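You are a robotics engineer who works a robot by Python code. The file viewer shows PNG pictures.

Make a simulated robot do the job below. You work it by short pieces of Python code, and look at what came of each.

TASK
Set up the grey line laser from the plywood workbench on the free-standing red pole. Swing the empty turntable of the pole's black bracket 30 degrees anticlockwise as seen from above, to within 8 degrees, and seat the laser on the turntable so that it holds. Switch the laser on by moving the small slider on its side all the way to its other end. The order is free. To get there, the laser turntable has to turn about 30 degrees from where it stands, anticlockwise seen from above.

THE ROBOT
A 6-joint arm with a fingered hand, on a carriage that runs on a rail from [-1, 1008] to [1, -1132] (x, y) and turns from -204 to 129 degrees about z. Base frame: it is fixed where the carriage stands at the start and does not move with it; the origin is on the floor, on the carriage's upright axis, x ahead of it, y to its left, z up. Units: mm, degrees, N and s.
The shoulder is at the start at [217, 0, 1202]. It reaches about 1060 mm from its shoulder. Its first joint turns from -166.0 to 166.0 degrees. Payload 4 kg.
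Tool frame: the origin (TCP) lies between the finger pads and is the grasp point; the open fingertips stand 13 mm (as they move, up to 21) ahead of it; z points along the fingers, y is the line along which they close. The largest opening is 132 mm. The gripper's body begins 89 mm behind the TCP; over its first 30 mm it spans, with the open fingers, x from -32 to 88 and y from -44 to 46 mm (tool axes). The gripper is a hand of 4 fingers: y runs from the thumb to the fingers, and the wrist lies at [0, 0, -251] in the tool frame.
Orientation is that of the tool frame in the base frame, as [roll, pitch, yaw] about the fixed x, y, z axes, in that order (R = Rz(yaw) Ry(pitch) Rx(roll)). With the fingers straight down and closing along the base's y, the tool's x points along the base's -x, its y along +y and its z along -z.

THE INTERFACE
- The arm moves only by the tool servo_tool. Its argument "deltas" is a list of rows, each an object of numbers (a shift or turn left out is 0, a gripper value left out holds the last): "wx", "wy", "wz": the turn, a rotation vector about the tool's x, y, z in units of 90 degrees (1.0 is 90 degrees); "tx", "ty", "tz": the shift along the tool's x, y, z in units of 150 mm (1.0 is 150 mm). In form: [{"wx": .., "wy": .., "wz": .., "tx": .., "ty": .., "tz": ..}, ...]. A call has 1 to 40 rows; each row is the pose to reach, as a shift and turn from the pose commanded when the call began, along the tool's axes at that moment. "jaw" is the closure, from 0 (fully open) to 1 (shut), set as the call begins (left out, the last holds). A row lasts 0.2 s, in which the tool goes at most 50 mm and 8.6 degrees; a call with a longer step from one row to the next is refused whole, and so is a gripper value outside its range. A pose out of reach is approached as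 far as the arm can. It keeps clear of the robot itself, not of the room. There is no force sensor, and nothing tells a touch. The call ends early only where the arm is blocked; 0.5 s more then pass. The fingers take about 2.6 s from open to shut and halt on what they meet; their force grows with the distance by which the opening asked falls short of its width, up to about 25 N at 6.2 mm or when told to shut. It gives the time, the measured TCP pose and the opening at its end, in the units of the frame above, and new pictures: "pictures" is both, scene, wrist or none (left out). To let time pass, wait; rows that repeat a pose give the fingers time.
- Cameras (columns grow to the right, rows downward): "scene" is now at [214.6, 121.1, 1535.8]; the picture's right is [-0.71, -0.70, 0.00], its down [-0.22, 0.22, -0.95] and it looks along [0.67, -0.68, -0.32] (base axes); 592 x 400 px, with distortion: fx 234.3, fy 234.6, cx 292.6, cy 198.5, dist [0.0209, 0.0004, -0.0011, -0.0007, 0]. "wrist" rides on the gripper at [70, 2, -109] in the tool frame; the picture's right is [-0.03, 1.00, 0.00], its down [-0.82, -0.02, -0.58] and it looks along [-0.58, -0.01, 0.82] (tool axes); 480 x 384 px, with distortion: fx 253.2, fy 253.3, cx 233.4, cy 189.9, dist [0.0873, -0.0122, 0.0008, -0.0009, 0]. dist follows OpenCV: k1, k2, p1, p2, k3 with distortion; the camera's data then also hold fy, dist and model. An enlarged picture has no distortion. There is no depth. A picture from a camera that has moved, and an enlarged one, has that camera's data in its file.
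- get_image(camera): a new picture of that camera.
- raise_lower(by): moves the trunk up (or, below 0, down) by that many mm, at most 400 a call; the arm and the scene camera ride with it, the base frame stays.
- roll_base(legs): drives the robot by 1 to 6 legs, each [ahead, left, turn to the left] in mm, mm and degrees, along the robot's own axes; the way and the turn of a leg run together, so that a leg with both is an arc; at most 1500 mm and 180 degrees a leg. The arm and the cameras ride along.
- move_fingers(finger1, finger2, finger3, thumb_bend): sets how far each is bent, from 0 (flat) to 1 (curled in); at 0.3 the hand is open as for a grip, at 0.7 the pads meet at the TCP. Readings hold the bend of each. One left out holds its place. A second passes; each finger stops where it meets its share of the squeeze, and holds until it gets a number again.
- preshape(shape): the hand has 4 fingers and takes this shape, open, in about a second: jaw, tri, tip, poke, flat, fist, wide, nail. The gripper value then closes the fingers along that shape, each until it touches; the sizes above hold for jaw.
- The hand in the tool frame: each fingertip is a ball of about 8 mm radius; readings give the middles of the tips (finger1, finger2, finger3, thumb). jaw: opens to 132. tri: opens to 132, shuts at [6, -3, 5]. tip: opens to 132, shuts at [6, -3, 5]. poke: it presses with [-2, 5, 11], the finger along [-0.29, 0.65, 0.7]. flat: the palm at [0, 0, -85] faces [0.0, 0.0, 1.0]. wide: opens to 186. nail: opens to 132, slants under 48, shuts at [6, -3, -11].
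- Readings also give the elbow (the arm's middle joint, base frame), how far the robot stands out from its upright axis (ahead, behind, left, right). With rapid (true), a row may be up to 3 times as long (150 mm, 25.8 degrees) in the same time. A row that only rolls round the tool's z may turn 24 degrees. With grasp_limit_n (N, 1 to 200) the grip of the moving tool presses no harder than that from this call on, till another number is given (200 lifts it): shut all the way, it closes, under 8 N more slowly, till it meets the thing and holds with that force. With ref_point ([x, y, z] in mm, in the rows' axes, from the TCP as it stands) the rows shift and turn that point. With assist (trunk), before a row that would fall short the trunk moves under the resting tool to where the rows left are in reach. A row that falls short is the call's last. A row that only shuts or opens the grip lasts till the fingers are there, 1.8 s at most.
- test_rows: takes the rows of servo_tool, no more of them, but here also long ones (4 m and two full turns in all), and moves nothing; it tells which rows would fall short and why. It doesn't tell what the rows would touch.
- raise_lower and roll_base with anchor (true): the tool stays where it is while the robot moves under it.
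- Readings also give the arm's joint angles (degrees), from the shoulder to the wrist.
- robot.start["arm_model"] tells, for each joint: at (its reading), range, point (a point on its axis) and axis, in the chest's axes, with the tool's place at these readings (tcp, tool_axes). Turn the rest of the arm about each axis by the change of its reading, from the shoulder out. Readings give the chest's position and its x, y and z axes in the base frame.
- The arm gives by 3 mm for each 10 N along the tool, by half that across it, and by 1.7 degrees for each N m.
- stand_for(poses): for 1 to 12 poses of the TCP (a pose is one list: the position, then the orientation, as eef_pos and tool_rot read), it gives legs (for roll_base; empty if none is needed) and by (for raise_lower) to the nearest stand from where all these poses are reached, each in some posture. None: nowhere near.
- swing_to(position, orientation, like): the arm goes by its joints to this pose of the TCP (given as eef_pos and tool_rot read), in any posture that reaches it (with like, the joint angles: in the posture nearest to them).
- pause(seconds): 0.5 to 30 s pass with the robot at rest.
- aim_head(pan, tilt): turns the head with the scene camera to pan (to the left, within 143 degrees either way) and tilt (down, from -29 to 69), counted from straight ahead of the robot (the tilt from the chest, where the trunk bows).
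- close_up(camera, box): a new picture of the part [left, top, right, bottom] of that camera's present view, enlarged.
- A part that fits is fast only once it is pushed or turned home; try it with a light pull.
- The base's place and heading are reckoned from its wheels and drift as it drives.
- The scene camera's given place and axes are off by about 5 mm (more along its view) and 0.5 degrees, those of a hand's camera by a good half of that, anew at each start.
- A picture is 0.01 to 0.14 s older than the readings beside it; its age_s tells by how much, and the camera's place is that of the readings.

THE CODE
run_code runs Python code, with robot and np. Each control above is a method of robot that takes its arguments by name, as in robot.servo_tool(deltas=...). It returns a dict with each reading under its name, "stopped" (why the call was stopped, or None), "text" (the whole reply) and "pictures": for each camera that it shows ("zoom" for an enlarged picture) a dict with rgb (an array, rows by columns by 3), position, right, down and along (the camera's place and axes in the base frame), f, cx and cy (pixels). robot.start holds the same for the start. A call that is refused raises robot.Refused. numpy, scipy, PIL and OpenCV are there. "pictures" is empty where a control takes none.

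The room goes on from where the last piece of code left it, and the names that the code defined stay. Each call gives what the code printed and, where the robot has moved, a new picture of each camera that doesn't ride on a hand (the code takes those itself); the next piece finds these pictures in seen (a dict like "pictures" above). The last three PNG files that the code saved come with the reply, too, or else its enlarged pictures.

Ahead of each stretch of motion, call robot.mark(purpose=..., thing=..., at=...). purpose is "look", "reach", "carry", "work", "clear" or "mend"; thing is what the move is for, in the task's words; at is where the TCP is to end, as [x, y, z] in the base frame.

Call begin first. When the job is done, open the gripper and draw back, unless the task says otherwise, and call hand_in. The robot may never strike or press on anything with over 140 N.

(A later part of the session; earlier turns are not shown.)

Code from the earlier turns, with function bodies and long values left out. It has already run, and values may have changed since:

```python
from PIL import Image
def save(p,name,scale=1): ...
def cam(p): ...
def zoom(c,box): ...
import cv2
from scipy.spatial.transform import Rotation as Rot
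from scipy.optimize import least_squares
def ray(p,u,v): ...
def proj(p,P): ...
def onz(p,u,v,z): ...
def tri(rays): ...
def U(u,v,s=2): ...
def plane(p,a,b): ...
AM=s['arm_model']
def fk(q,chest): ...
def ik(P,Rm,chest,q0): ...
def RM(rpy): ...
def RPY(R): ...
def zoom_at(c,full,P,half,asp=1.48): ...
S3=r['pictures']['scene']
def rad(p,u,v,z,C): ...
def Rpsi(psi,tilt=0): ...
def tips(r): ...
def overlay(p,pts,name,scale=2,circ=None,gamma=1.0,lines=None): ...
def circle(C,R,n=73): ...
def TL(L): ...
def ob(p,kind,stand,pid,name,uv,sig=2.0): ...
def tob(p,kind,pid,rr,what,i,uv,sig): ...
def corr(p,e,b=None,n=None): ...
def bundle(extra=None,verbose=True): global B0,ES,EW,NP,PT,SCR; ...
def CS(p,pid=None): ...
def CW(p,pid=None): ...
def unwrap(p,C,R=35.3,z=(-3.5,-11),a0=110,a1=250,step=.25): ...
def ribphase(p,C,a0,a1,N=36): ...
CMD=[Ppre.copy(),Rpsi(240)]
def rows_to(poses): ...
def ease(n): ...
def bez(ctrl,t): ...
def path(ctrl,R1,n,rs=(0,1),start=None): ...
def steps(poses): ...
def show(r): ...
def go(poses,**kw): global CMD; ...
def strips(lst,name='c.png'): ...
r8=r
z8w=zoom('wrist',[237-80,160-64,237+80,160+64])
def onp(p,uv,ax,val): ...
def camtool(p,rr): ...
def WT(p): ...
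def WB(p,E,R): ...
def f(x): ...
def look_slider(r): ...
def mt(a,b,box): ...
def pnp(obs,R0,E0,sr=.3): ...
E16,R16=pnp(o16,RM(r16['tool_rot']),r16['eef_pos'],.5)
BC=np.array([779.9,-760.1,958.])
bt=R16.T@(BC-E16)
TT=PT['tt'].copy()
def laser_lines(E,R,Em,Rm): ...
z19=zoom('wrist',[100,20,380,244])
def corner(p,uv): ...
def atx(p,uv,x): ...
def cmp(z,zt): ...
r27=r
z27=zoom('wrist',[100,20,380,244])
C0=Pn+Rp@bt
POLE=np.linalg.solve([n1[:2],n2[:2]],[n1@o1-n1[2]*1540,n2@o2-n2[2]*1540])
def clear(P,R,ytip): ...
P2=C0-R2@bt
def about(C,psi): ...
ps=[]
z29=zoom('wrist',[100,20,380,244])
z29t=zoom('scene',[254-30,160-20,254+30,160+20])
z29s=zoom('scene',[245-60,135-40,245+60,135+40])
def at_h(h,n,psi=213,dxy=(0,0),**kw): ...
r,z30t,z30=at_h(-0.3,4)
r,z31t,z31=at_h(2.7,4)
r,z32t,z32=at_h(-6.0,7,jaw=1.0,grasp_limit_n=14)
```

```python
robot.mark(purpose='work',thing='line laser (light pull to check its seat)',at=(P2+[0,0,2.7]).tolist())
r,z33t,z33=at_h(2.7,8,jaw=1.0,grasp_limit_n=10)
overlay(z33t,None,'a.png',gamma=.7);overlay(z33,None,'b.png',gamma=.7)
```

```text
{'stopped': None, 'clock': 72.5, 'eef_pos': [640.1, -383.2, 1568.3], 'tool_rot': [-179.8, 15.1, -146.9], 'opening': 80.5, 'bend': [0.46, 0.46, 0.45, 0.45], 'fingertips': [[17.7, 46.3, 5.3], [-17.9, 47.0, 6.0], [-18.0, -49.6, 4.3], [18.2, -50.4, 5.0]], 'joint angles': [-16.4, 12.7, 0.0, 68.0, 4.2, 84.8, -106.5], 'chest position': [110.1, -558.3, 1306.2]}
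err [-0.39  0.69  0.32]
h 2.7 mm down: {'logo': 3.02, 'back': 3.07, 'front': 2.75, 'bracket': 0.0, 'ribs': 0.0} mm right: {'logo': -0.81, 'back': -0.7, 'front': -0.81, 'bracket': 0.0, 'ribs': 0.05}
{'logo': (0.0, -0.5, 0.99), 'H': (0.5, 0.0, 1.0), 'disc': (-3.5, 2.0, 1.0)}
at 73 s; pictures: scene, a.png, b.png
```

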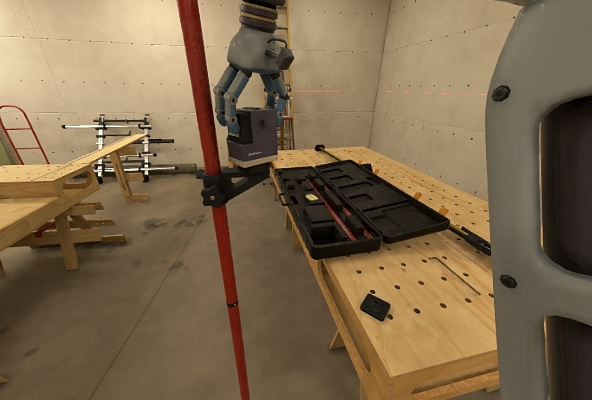

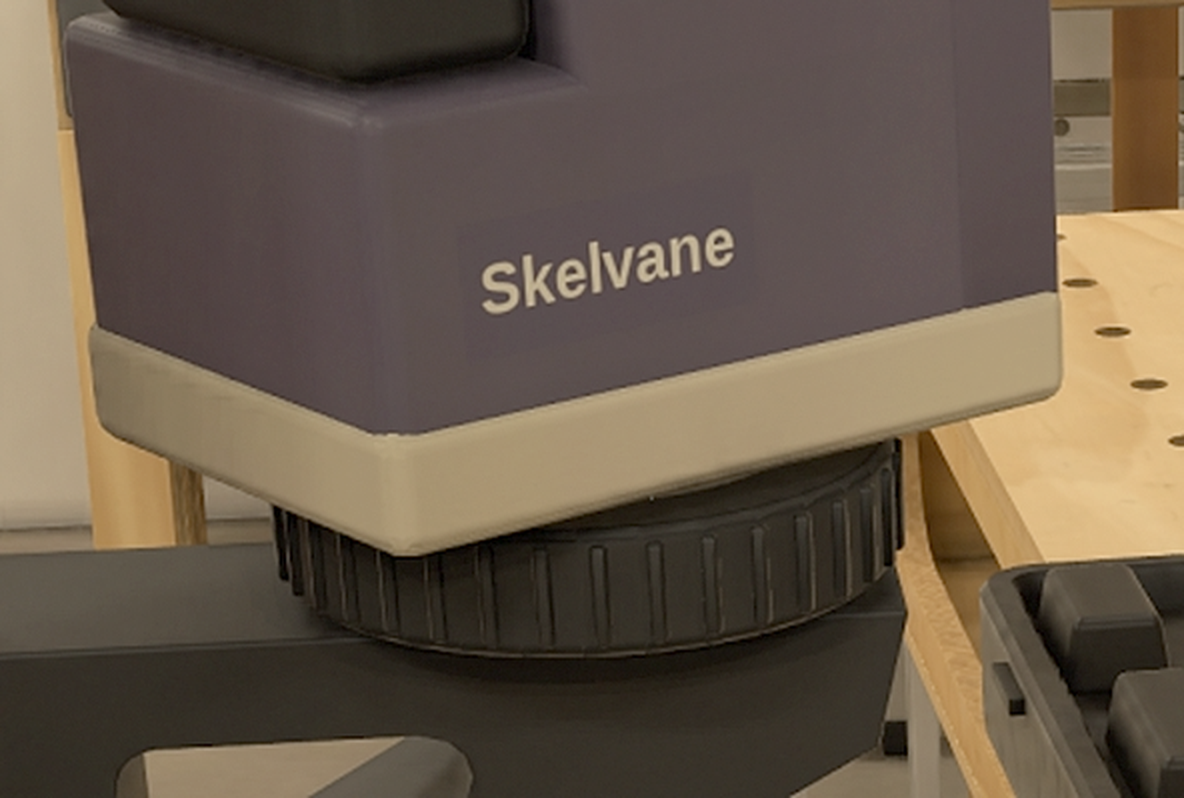

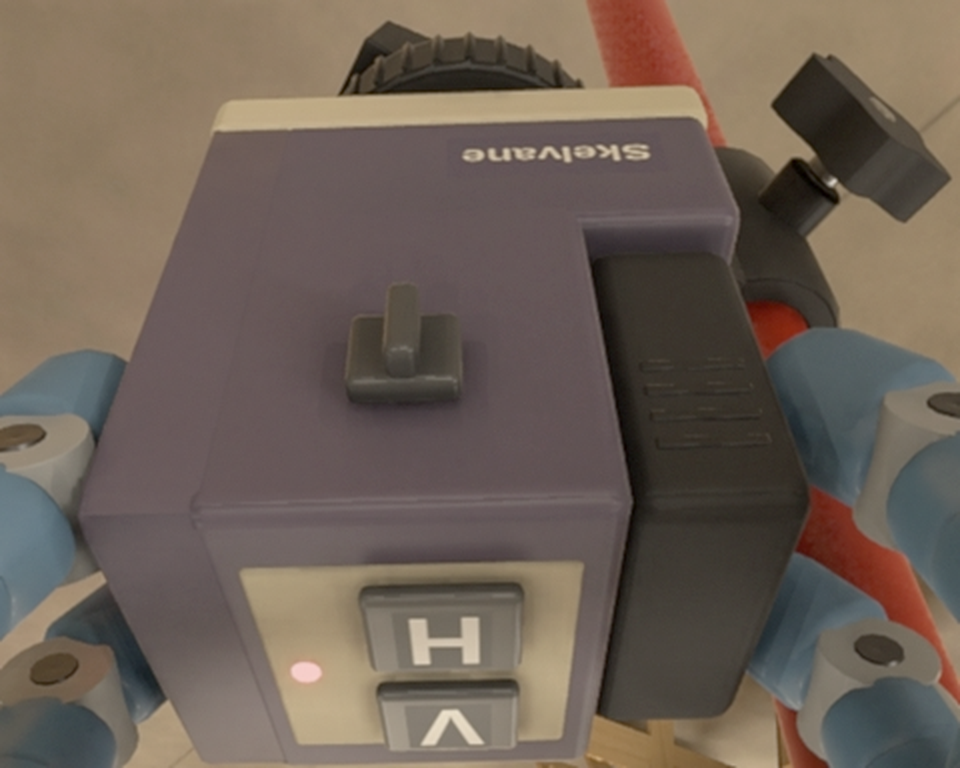

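```python
from scipy.optimize import minimize
chest=np.array(r['chest position']);qc=np.array(r['joint angles']);CAM=np.array(S3['position'])
nt=R16.T@np.array([0,0,-1.])
idx=[0,1,3,4,5,6];lo=np.array(AM['range'])[idx,0]+4;hi=np.array(AM['range'])[idx,1]-4
def ev(x):
    q=np.zeros(7);q[idx]=x;P,R,pts=fk(q,chest);B=P+R@bt;n=R@nt;d=CAM-B;D=np.linalg.norm(d)
    return P,R,B,n,n@d/D,D,pts
for vis in(0.25,0.35,0.45):
  best=None
  for seed in range(6):
    rng=np.random.default_rng(seed);x0=np.clip(qc[idx]+rng.normal(0,25,6)*(seed>0),lo,hi)
    cons=[{'type':'ineq','fun':lambda x:100*(ev(x)[4]-vis)},{'type':'ineq','fun':lambda x:ev(x)[5]-260},
      {'type':'ineq','fun':lambda x:min(np.hypot(*(ev(x)[k][:2]-POLE)) for k in(0,2))-170},{'type':'ineq','fun':lambda x:ev(x)[2][2]-1300}]
    so=minimize(lambda x:np.sum(((x-qc[idx])*[1.5,1.5,1.2,1,1,.6])**2)/1000,x0,bounds=list(zip(lo,hi)),constraints=cons,method='SLSQP')
    if so.success and(best is None or so.fun<best.fun):best=so
  P,R,B,n,v,D,pts=ev(best.x);print(vis,best.x,round(best.fun,2),'tcp',P,'B',B,'n',n,'tilt',np.degrees(np.arccos(-n[2])),'D',D,'px',proj(S3,B),'rot',np.degrees(Rot.from_matrix(R.T@CMD[1]).magnitude()),'wrist',pts[5])
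```

```text
0.25 [ -7.86  18.7   78.44  18.11 111.   -91.84] 1.36 tcp [ 530.94 -426.58 1477.83] B [ 472.59 -413.97 1419.36] n [-0.71  0.15 -0.69] tilt 46.317928000829035 D 400.386455873771 px [[274.24 226.09]] rot 49.47470149796237 wrist [ 656.88 -482.78 1687.91]
0.35 [ -5.79  25.61  84.68  23.6  111.   -90.65] 2.18 tcp [ 525.43 -421.77 1407.89] B [ 455.97 -401.68 1366.  ] n [-0.84  0.24 -0.49] tilt 60.64030492648339 D 417.0686682830819 px [[269.1  258.51]] rot 64.26073461136448 wrist [ 693.11 -499.19 1578.32]
0.45 [ -3.41  32.62  91.6   26.24 111.   -90.73] 3.34 tcp [ 506.17 -430.8  1339.97] B [ 430.08 -405.46 1316.52] n [-0.91  0.3  -0.27] tilt 74.43669901296752 D 431.82033074683164 px [[273.78 291.33]] rot 78.74992318485486 wrist [ 704.8  -522.86 1463.37]
at 73 s; pictures: none, as the robot has not moved
```

```python
Pv,Rv,Bv,nv,vv,Dv,_=ev(np.array([-8.5,21.5,81.0,20,110.,-92]));print(Pv,Bv,nv,vv)
LBOX=np.array([[x,y,z] for x in(749.5,780,810.5) for y in(-803.5,-760,-716.5) for z in(958,1010,1066)]);LBT=(LBOX-E16)@R16
HAND=np.array([[18*sx,y*sy,z] for sx in(1,-1) for sy in(1,-1) for y,z in[(50,5),(61,-14),(68,-48),(36,-85)]]+[[-42,y,z] for y in(-20,20) for z in(-105,-140)]+[[85,0,-120]]+[[35*np.cos(a),35*np.sin(a),z] for a in np.arange(0,6.2,.8) for z in(-120,-180,-250)])
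def dist_env(X):
    dp=np.hypot(*(X[:,:2]-POLE).T)-np.where(X[:,2]<1470,25,16)
    rr=np.hypot(*(X[:,:2]-TT[:2]).T)-36;dz=np.maximum(X[:,2]-1481,1465-X[:,2]);dt=np.hypot(np.maximum(rr,0),np.maximum(dz,0))
    def box(lo,hi):return np.linalg.norm(np.maximum(np.maximum(np.array(lo)-X,X-np.array(hi)),0),axis=1)
    return np.min([dp,dt,box([622,-418,1395],[660,-296,1465]),box([575,-325,1390],[640,-268,1450])],0)
def clr(ps): return np.array([[dist_env(LBT@R.T+P).min(),dist_env(HAND@R.T+P).min()-11] for P,R in ps])
Pc,Rc=CMD
psv=path([Pc+[0,0,35],Pc+[-95,-55,30],Pv],Rv,16,rs=(0.25,1));print(steps(psv));print(clr(psv).T)
print(robot.test_rows(deltas=rows_to(psv))['text'])
```

```text
[ 529.89 -413.9  1445.62] [ 467.03 -400.2  1392.29] [-0.76  0.16 -0.63] 0.26371550994380893
(np.float64(20.719286981689375), np.float64(6.84590252742033))
[[ 5.64 11.7  18.24 21.18 18.99  9.79 20.69 40.66 43.71 47.99 37.46 36.56 38.62 42.16 42.89 43.43]
 [ 9.11 11.22 18.36 29.64 44.18 58.64 71.31 60.08 53.5  53.91 58.18 52.81 45.02 32.56 25.53 22.18]]
every row is in reach
fingertips at the last pose, as now bent (base frame): [[508.0, -374.0, 1467.0], [537.0, -364.0, 1448.0], [546.0, -454.0, 1415.0], [517.0, -464.0, 1433.0]]
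at 73 s; pictures: scene
```

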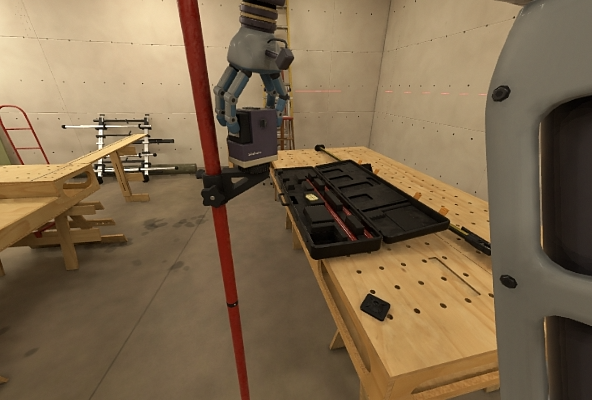

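```python
LBOX=np.array([[x,y,z] for x in np.linspace(749.5,810.5,6) for y in np.linspace(-803.5,-716.5,8) for z in(958,985,1010,1040,1066)]);LBT=(LBOX-E16)@R16
Pv,Rv,Bv,nv,vv,Dv,_=ev(np.array([-2.5,21.5,81.0,24,110.,-92]));print(Pv,Bv,nv,vv)
psv=path([Pc+[0,0,45],Pc+[-100,-70,55],Pv],Rv,17,rs=(0.28,1));print(steps(psv));c=clr(psv);print(c.T)
t=robot.test_rows(deltas=rows_to(psv));print(t['text'])
assert 'every row is in reach' in t['text'] and c[3:].min()>18 and vv>0.25 and steps(psv)[1]<8.5
robot.mark(purpose='look',thing='underside of the line laser (find its mount)',at=Pv.tolist())
Pback,Rback=Pc.copy(),Rc.copy()
r=go(psv,jaw=1.0,grasp_limit_n=13,pictures='wrist');r34=r
S=robot.get_image(camera='scene')['pictures']['scene']
z34=zoom_at('scene',CS(S,'S3'),Bv,26);z34b=zoom_at('scene',CS(S,'S3'),Bv+[20,0,20],55)
overlay(z34,None,'a.png',gamma=.55)
overlay(CS(z34b,'S3'),[np.array(r['eef_pos'])+RM(r['tool_rot'])@bt],'b.png',gamma=.6,lines=laser_lines(np.array(r['eef_pos']),RM(r['tool_rot']),E16,R16))
save(r['pictures']['wrist'],'c.png',2)
```

```text
[ 543.35 -443.25 1451.65] [ 482.45 -418.56 1400.03] [-0.74  0.29 -0.61] 0.3065212392729572
(np.float64(21.027907575241777), np.float64(7.135951211768024))
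[[ 5.49 11.57 19.98 27.55 31.35 29.51 21.19 32.32 46.27 51.68 50.49 44.6  34.18 27.37 25.83 24.93 24.68]
 [ 9.06 10.35 15.33 25.12 39.28 56.29 71.63 83.64 76.81 70.19 58.7  49.34 43.33 35.51 30.21 25.45 22.91]]
every row is in reach
fingertips at the last pose, as now bent (base frame): [[526.0, -402.0, 1476.0], [556.0, -395.0, 1458.0], [555.0, -483.0, 1418.0], [524.0, -491.0, 1436.0]]
{'stopped': None, 'clock': 76.3, 'eef_pos': [543.1, -443.2, 1452.6], 'tool_rot': [151.7, -29.8, -166.5], 'opening': 79.7, 'bend': [0.47, 0.47, 0.45, 0.45], 'fingertips': [[18.3, 46.1, 5.4], [-18.8, 45.9, 5.2], [-18.0, -49.6, 4.3], [18.2, -50.4, 5.0]], 'joint angles': [-2.6, 21.6, 0.0, 80.7, 24.0, 110.1, -91.6], 'chest position': [110.0, -558.4, 1306.3]}
err [-0.25  0.05  0.95]
at 76 s; pictures: scene, a.png, b.png, c.png
```

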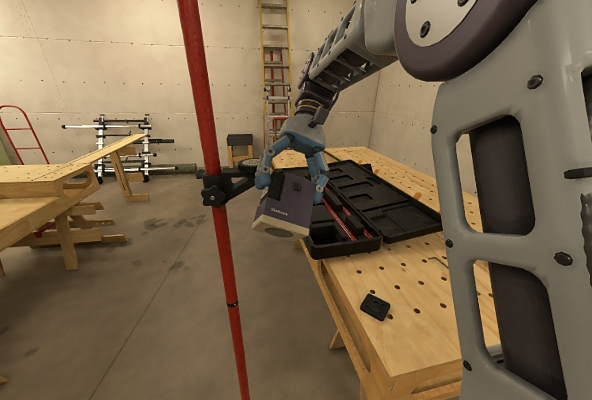

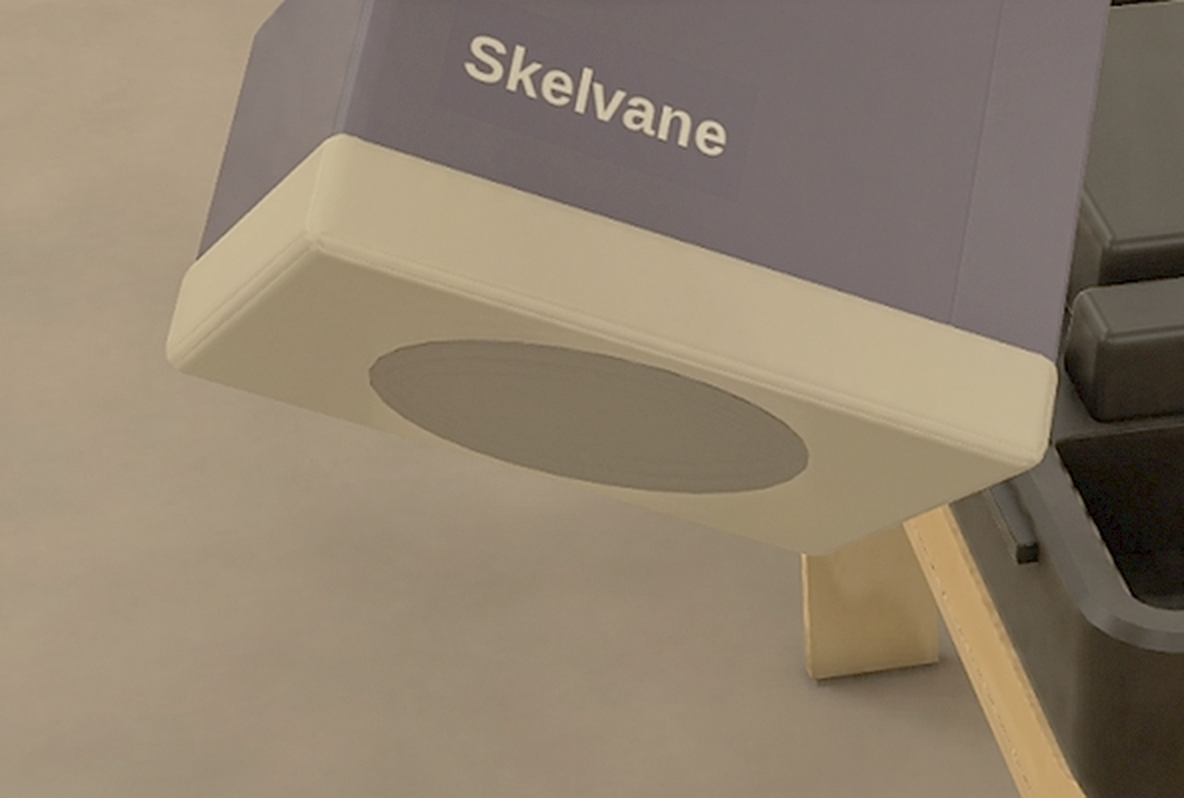

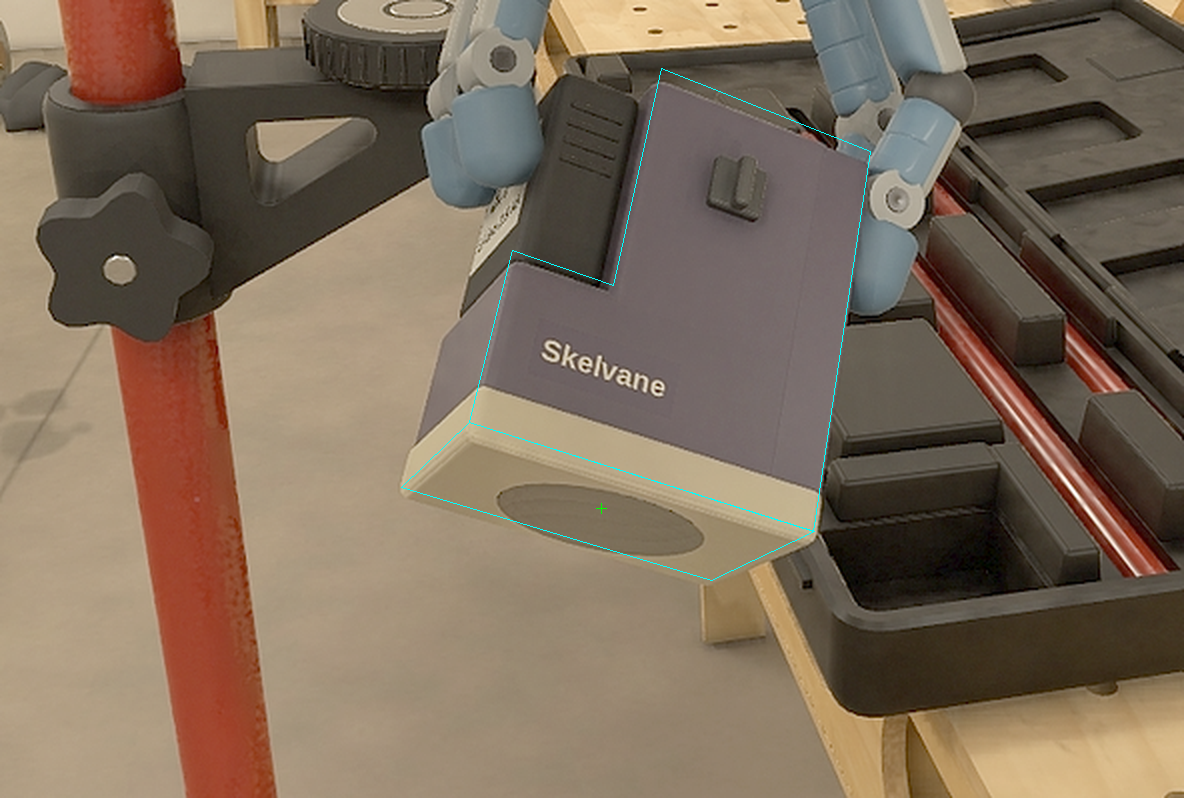

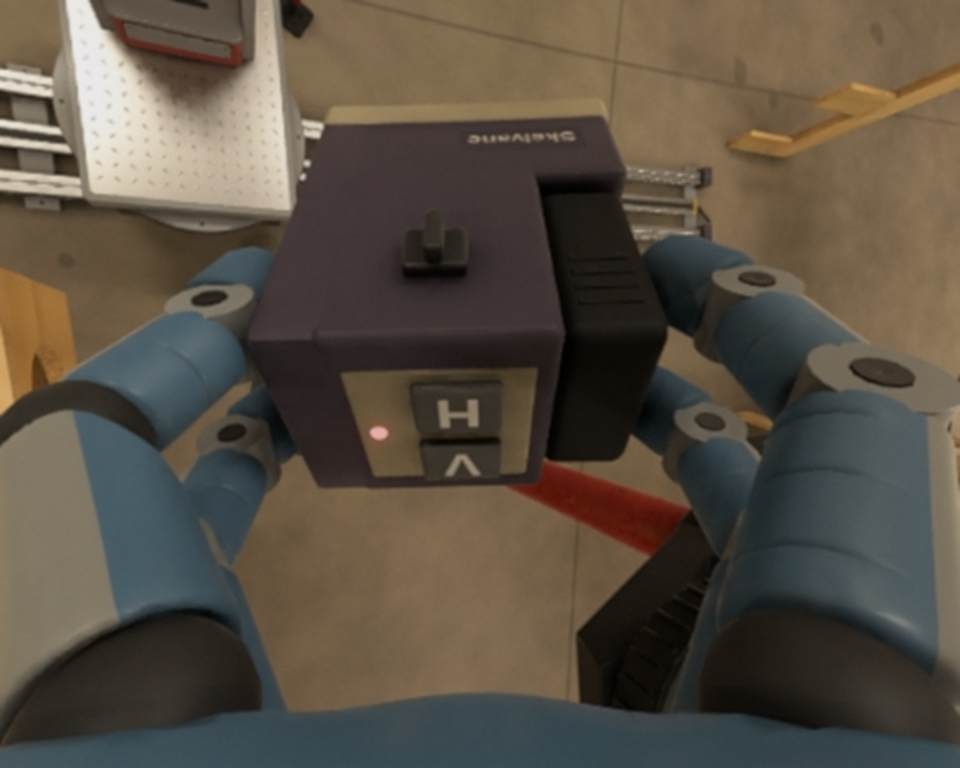

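```python
g=cv2.GaussianBlur(cv2.cvtColor(z34['rgb'],cv2.COLOR_RGB2GRAY),(0,0),.7)
vin=g[208,295];vout=g[235,430];m=(g<(int(vin)+int(vout))/2+2).astype(np.uint8)
mask=np.zeros_like(m);cv2.ellipse(mask,((294.5,208),(240,80),11),1,-1);m&=mask
cs,_=cv2.findContours(m,cv2.RETR_EXTERNAL,cv2.CHAIN_APPROX_NONE);cnt=max(cs,key=len)[:,0].astype(float)
c34=CS(z34,'S3');E34=np.array(r34['eef_pos']);R34=RM(r34['tool_rot']);RL=R34@R16.T
# fit the base strip's corners (top of the grey strip and bottom), then the plate
def toW(X,x): return (np.atleast_2d(X)-BC)@(Rot.from_rotvec(np.radians(x[3:6])).as_matrix()@RL).T+E34+R34@bt+x[:3]
def inplane(uv,x,z=958):
    M=Rot.from_rotvec(np.radians(x[3:6])).as_matrix()@RL;o,d=ray(c34,*uv);o=M.T@(o-(E34+R34@bt+x[:3]))+BC;d=M.T@d;return o+d*(z-o[2])/d[2]
x=np.zeros(6);x[:3]=-2.3*(RL@[0,0,1.])
for q in[(322,251),(1034,462),(818,556),(183,371)]:print(inplane(U(*q),x)-BC)
pp=np.array([inplane(q,x) for q in cnt])[:,:2]-BC[:2]
so=least_squares(lambda c:np.hypot(*(pp-c[:2]).T)-c[2],[0,0,24],loss='soft_l1');print('plate',so.x)
overlay(z8w,None,'a.png',gamma=.6)
def crop(p,box,s,gamma=.55):
    a=(255*(p['rgb']/255.)**gamma).astype(np.uint8);return Image.fromarray(a).crop(box).resize(((box[2]-box[0])*s,(box[3]-box[1])*s),Image.BICUBIC)
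im=Image.new('RGB',(1120,960));im.paste(crop(z27,(95,0,375,60),4),(0,0));im.paste(crop(z32,(95,0,375,60),4),(0,240))
im.paste(crop(z27,(165,5,305,35),8),(0,480));im.paste(crop(z32,(165,5,305,35),8),(0,720));im.save('b.png')
```

```text
[-25.11  39.99   0.  ]
[-28.77 -42.97   0.  ]
[ 27.61 -41.81   0.  ]
[29.45 40.59  0.  ]
plate [ 2.61 -1.14 24.52]
at 76 s; pictures: a.png, b.png
```

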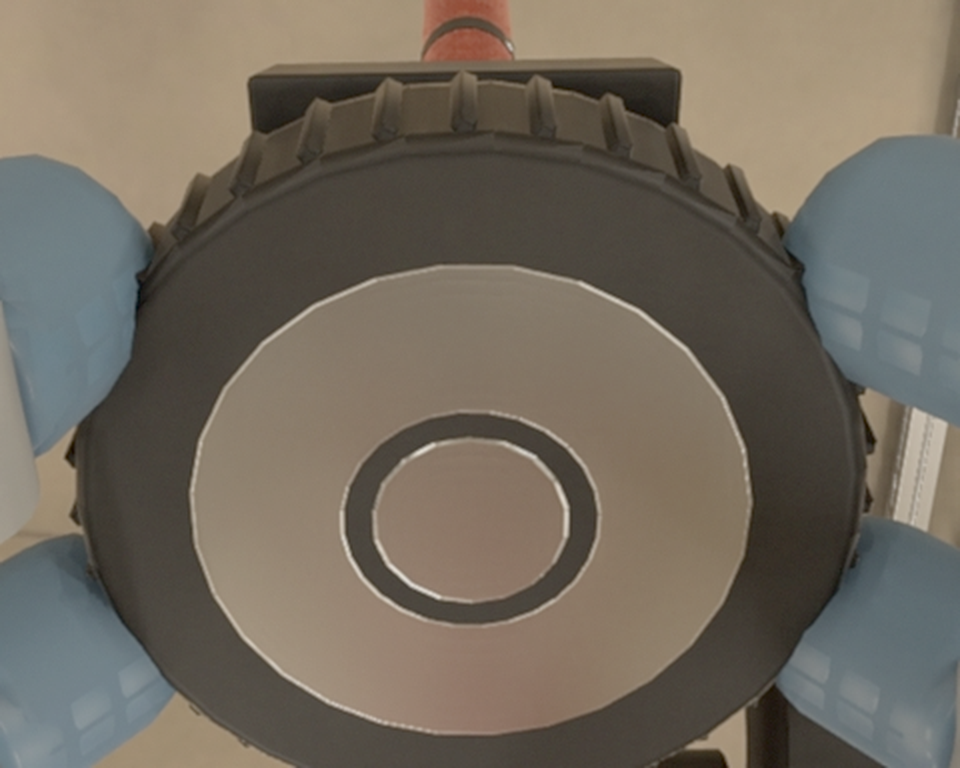

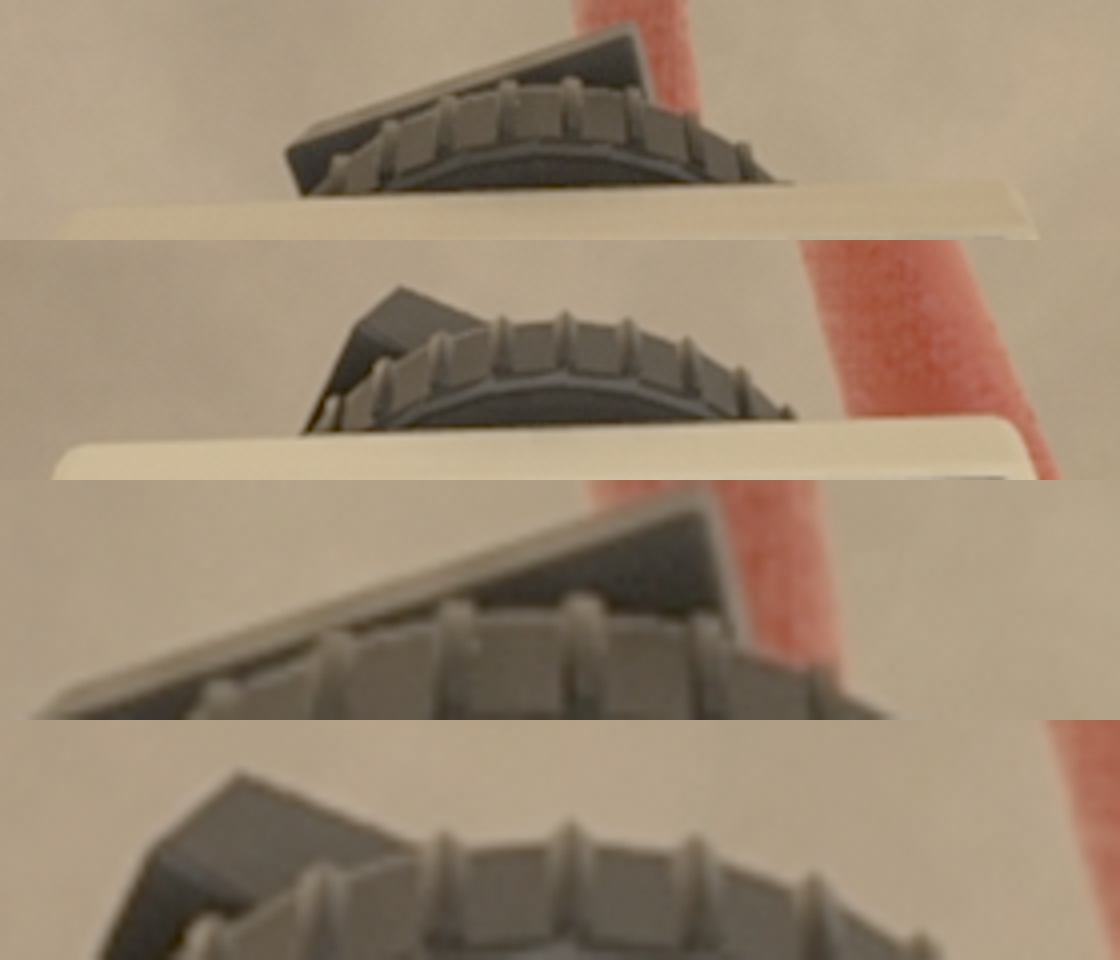

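```python
def ribpt(a,R,dz): a=np.radians(a+.3);return np.array([R*np.cos(a),R*np.sin(a),dz])
R8=RM(r8['tool_rot'])
o8=[(270,(463,72)),(260,(541,75)),(250,(612,92)),(280,(391,77)),(290,(318,98)),(240,(678,122)),(300,(253,132))]
def f(x):
    c=WB(z8w,x[:3],R8)
    return np.r_[np.ravel([proj(c,ribpt(a,x[3],x[4]))[0]-U(*q) for a,q in o8]),proj(c,[0,0,0])[0]-U(471,519),(x[3]-35.3)*10]
so=least_squares(f,[0,0,0,35.3,-12]);print(so.x,np.abs(so.fun).max());RR,DZ=so.x[3:]
def crop2(u,v): return ((u+.5)/4-.5+95,(v+.5)/4-.5)
for nm,z,rr,obs in[('255',z27,r27,[(260,(509,82)),(250,(571,77)),(240,(635,88)),(270,(449,97)),(230,(692,112)),(280,(389,122))]),
   ('213',z32,dict(tool_rot=[-179.8,15.4,-146.8]),[(210,(566,73)),(220,(502,77)),(200,(628,79)),(230,(440,94)),(190,(687,99)),(240,(381,120)),(180,(743,128))])]:
    R=RM(rr['tool_rot']);hz=-(R@bt)[2]
    def f(x):
        Rz=Rot.from_euler('z',x[3],degrees=True).as_matrix();c=WB(z,x[:3],Rz@R)
        return np.r_[np.ravel([proj(c,ribpt(a,RR,DZ))[0]-crop2(*q) for a,q in obs])*2,(x[2]-hz-.7)/.7,x[3]/.3]
    so=least_squares(f,[0,0,83,0]);B=so.x[:3]+R@bt;print(nm,so.x,'base centre - turntable centre',B,'in tool',R.T@B,np.abs(so.fun).max())
    # base edge ends in the same picture
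    for q in[(214,133),(708,122)]:
        o,d=ray(WB(z,so.x[:3],R),*U(*q));X=o+d*(11.5-o[2])/d[2];print('   strip end',np.c_[R[:,0]/np.hypot(*R[:2,0]),R[:,1]][:2].T@X[:2])
```

```text
[ -0.17  -3.04   1.77  35.3  -12.81] 1.0969908352040818
255 [-0.22 -2.54 85.5  -0.03] base centre - turntable centre [ 0.44 -1.48  1.95] in tool [ 0.75 -0.81 -2.22] 2.5174047349067905
   strip end [ 29.94 -44.04]
   strip end [29.41 43.15]
213 [-1.44 -1.94 85.6  -0.07] base centre - turntable centre [ 0.   -1.42  2.06] in tool [ 0.2  -1.2  -2.19] 1.9421000207807833
   strip end [ 29.43 -44.43]
   strip end [28.9  42.77]
at 76 s; pictures: none, as the robot has not moved
```

```python
C0=C0+[0,1.0,0]
Pb,Rb=about(C0+[0,0,6],213)
psb=path([Pb+[-100,-70,55],Pb+[0,0,45],Pb],Rb,17,rs=(0,0.72));print(steps(psb));c=clr(psb);print(c.T)
t=robot.test_rows(deltas=rows_to(psb));print(t['text'])
assert 'every row is in reach' in t['text'] and c[:-4].min()>18
robot.mark(purpose='carry',thing='line laser',at=about(C0,213)[0].tolist())
r=go(psb,pictures='wrist');r35=r
z35t=zoom('scene',[254-30,160-20,254+30,160+20]);z35=zoom('wrist',[100,20,380,244])
k=z35t['f']*2/500
print({n:np.array(mt(z29t,z35t,b))/k for n,b in[('logo',(480,185,750,295)),('back',(340,380,470,440)),('front',(980,240,1080,300)),('ribs',(420,570,760,665))]})
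print({n:mt(z29,z35,b) for n,b in[('logo',(450,135,660,180)),('H',(360,580,535,680)),('disc',(400,25,590,80))]})
overlay(z35t,None,'a.png',gamma=.7);overlay(z35,None,'b.png',gamma=.7)
```

```text
(np.float64(21.282024140876462), np.float64(7.135951211768022))
[[24.93 25.81 27.37 34.28 44.88 50.88 52.04 46.66 32.75 23.34 32.3  34.55 28.69 21.09 14.96  8.81  6.63]
 [25.47 30.22 35.59 43.4  49.6  59.25 71.1  77.55 83.68 71.7  56.3  39.05 24.59 14.71  9.59  8.26  8.16]]
every row is in reach
fingertips at the last pose, as now bent (base frame): [[602.0, -353.0, 1562.0], [631.0, -334.0, 1571.0], [683.0, -415.0, 1571.0], [654.0, -434.0, 1562.0]]
{'stopped': None, 'clock': 80.1, 'eef_pos': [640.2, -382.1, 1572.4], 'tool_rot': [179.7, 14.8, -147.2], 'opening': 79.7, 'bend': [0.47, 0.47, 0.45, 0.45], 'fingertips': [[18.3, 46.1, 5.4], [-18.8, 45.9, 5.2], [-18.0, -49.6, 4.3], [18.2, -50.4, 5.0]], 'joint angles': [-16.4, 13.1, 0.0, 66.8, 4.3, 85.9, -106.2], 'chest position': [110.1, -558.3, 1306.3]}
err [-0.29  0.79  1.12]
{'logo': array([-2.1 , -0.65,  0.11]), 'back': array([-2.16, -0.76,  0.11]), 'front': array([-1.78, -0.43,  0.1 ]), 'ribs': array([0.  , 0.05, 0.1 ])}
{'logo': (-2.5, 2.5, 0.98), 'H': (-1.0, -3.5, 0.99), 'disc': (-10.0, -5.5, 1.0)}
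at 80 s; pictures: scene, a.png, b.png
```

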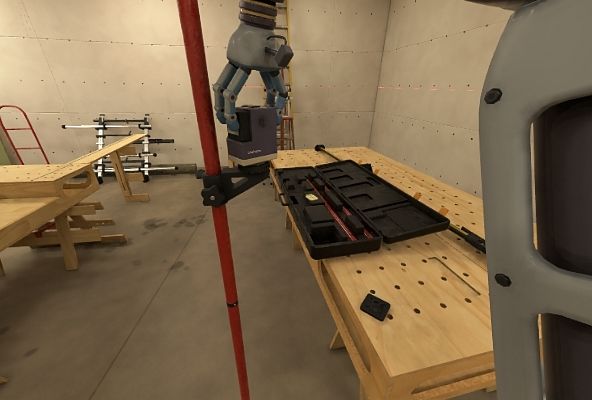

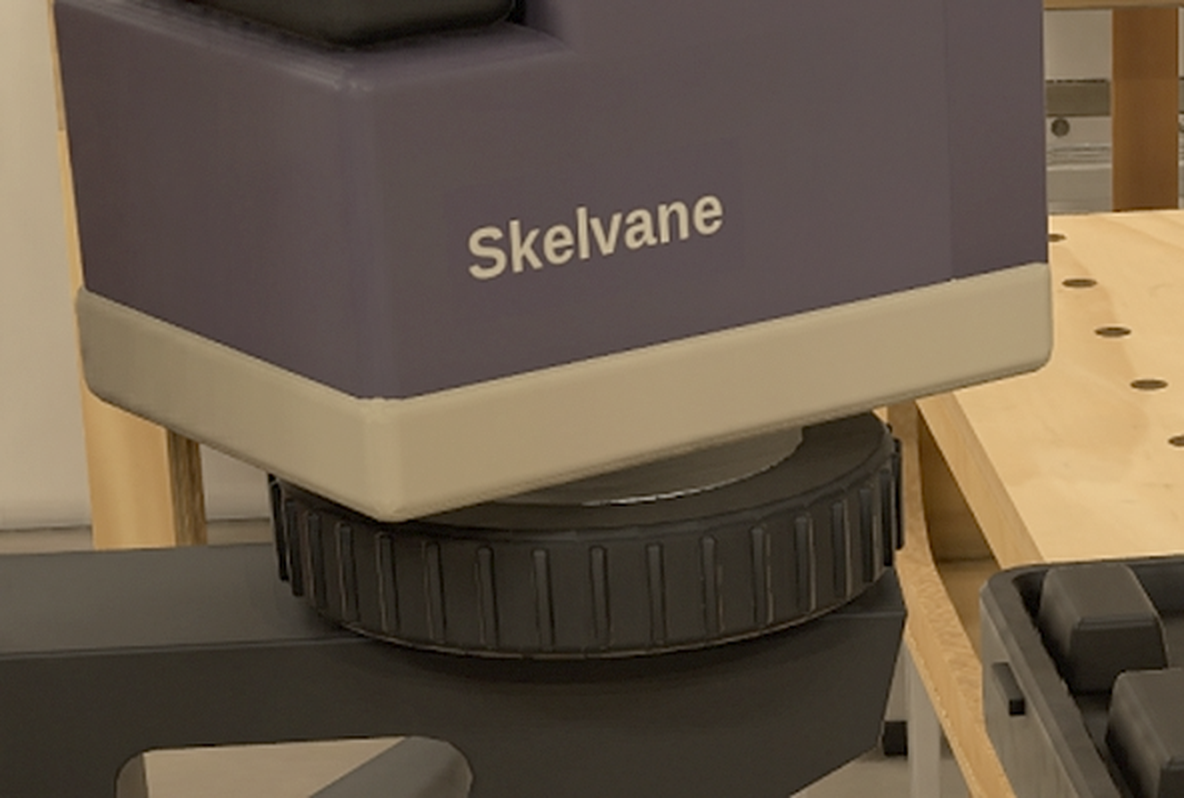

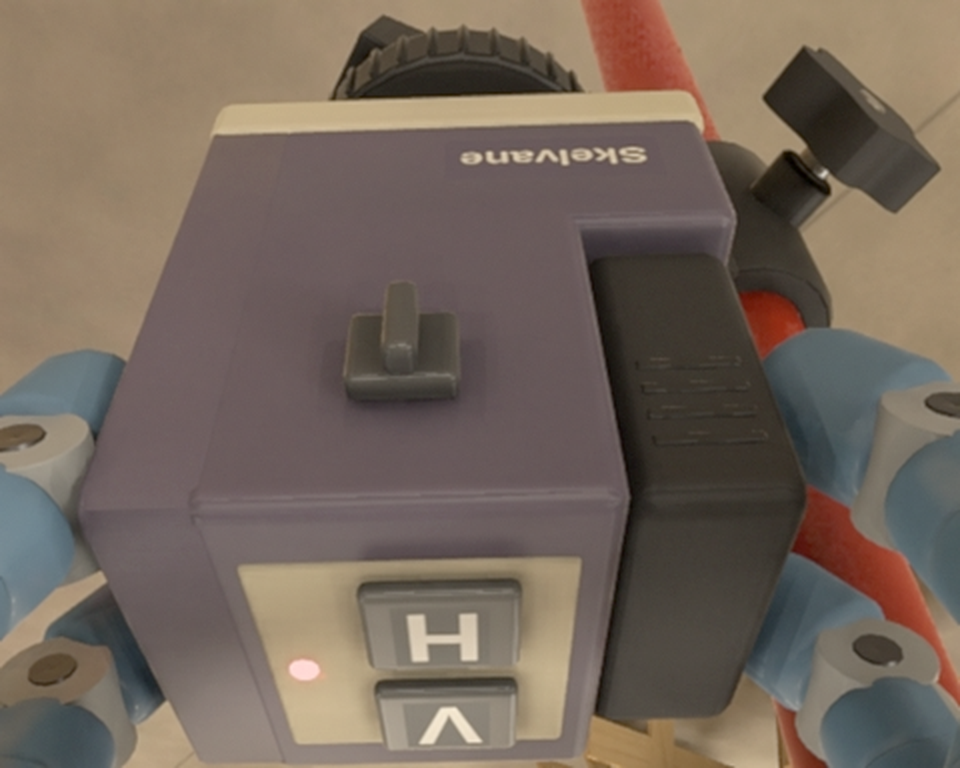

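```python
C0=C0+[-0.7,-0.5,0]
robot.mark(purpose='work',thing='line laser (press it home on the turntable)',at=about(C0+[0,0,-11.5],213)[0].tolist())
r,z36t,z36=at_h(-11.5,12,jaw=1.0,grasp_limit_n=20)
overlay(z36t,None,'a.png',gamma=.7);overlay(z36,None,'b.png',gamma=.7)
```

```text
{'stopped': None, 'clock': 82.6, 'eef_pos': [638.6, -383.3, 1565.9], 'tool_rot': [179.9, 15.4, -147.2], 'opening': 78.8, 'bend': [0.47, 0.47, 0.45, 0.46], 'fingertips': [[18.3, 46.1, 5.4], [-18.8, 45.9, 5.2], [-17.8, -49.4, 4.9], [18.0, -49.0, 5.5]], 'joint angles': [-16.3, 12.2, 0.0, 69.1, 4.4, 83.9, -106.4], 'chest position': [109.7, -558.4, 1306.3]}
err [-1.19  0.09 12.12]
h -11.5 mm down: {'logo': 5.18, 'back': 5.07, 'front': 4.91, 'bracket': 0.05, 'ribs': 0.16} mm right: {'logo': -1.29, 'back': -1.29, 'front': -1.13, 'bracket': -0.11, 'ribs': -0.11}
{'logo': (0.5, 3.5, 0.99), 'H': (0.0, 6.5, 0.99), 'disc': (-8.5, 11.5, 0.99)}
at 83 s; pictures: scene, a.png, b.png
```

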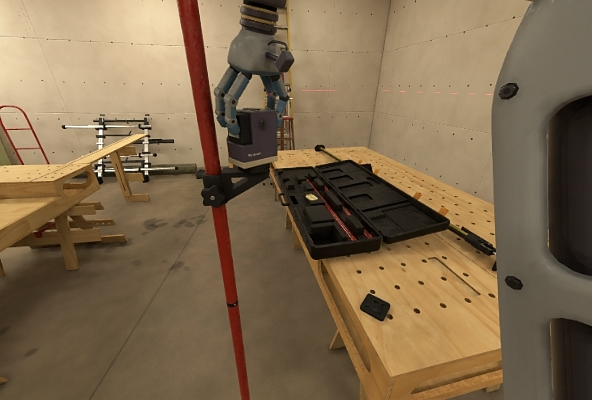

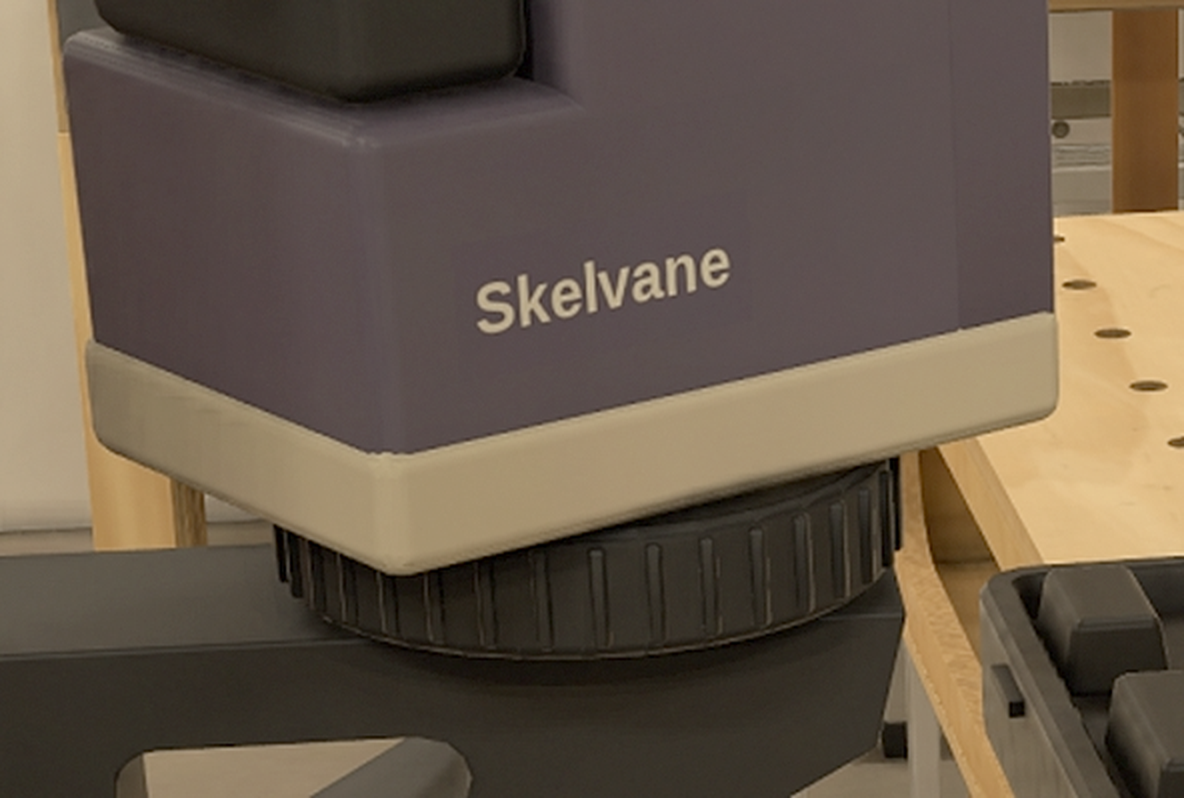

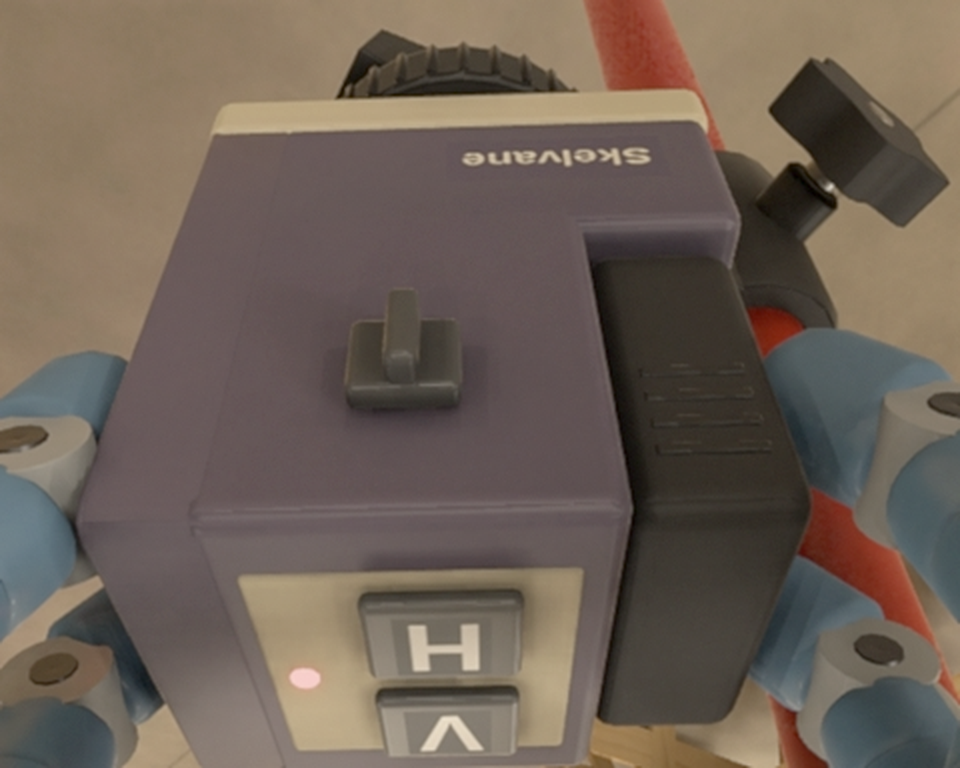

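```python
robot.mark(purpose='work',thing='line laser (light pull to check its seat)',at=about(C0+[0,0,2.7],213)[0].tolist())
r,z37t,z37=at_h(1.6,9,jaw=1.0,grasp_limit_n=13)
r,z38t,z38=at_h(2.8,2)
overlay(z38t,None,'a.png',gamma=.7);overlay(z38,None,'b.png',gamma=.7)
```

```text
{'stopped': None, 'clock': 84.5, 'eef_pos': [638.5, -383.2, 1565.7], 'tool_rot': [179.9, 14.9, -147.3], 'opening': 79.5, 'bend': [0.47, 0.47, 0.45, 0.46], 'fingertips': [[18.1, 47.8, 4.6], [-17.4, 46.4, 5.1], [-18.2, -50.5, 4.9], [17.5, -49.8, 4.8]], 'joint angles': [-16.3, 12.7, 0.0, 68.2, 4.4, 85.0, -106.3], 'chest position': [110.2, -558.4, 1306.2]}
err [-1.29  0.19 -1.18]
h 1.6 mm down: {'logo': 4.96, 'back': 4.91, 'front': 4.75, 'bracket': 0.0, 'ribs': 0.05} mm right: {'logo': -1.19, 'back': -1.19, 'front': -0.97, 'bracket': 0.0, 'ribs': 0.0}
{'logo': (-1.5, 2.0, 0.99), 'H': (1.0, -3.0, 0.99), 'disc': (-10.0, 13.5, 0.99)}
{'stopped': None, 'clock': 85.2, 'eef_pos': [638.6, -383.3, 1566.0], 'tool_rot': [179.9, 14.9, -147.2], 'opening': 79.9, 'bend': [0.47, 0.46, 0.45, 0.46], 'fingertips': [[18.1, 47.8, 4.6], [-17.4, 46.4, 5.1], [-18.5, -49.2, 5.6], [17.5, -49.8, 4.8]], 'joint angles': [-16.3, 12.7, 0.0, 68.1, 4.4, 85.0, -106.3], 'chest position': [110.2, -558.4, 1306.2]}
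err [-1.19  0.09 -2.08]
h 2.8 mm down: {'logo': 4.96, 'back': 4.96, 'front': 4.75, 'bracket': 0.0, 'ribs': 0.05} mm right: {'logo': -1.19, 'back': -1.19, 'front': -1.02, 'bracket': -0.05, 'ribs': 0.0}
{'logo': (-1.5, 1.0, 0.98), 'H': (1.5, -5.0, 0.99), 'disc': (-10.0, 12.5, 0.99)}
at 85 s; pictures: scene, a.png, b.png
```

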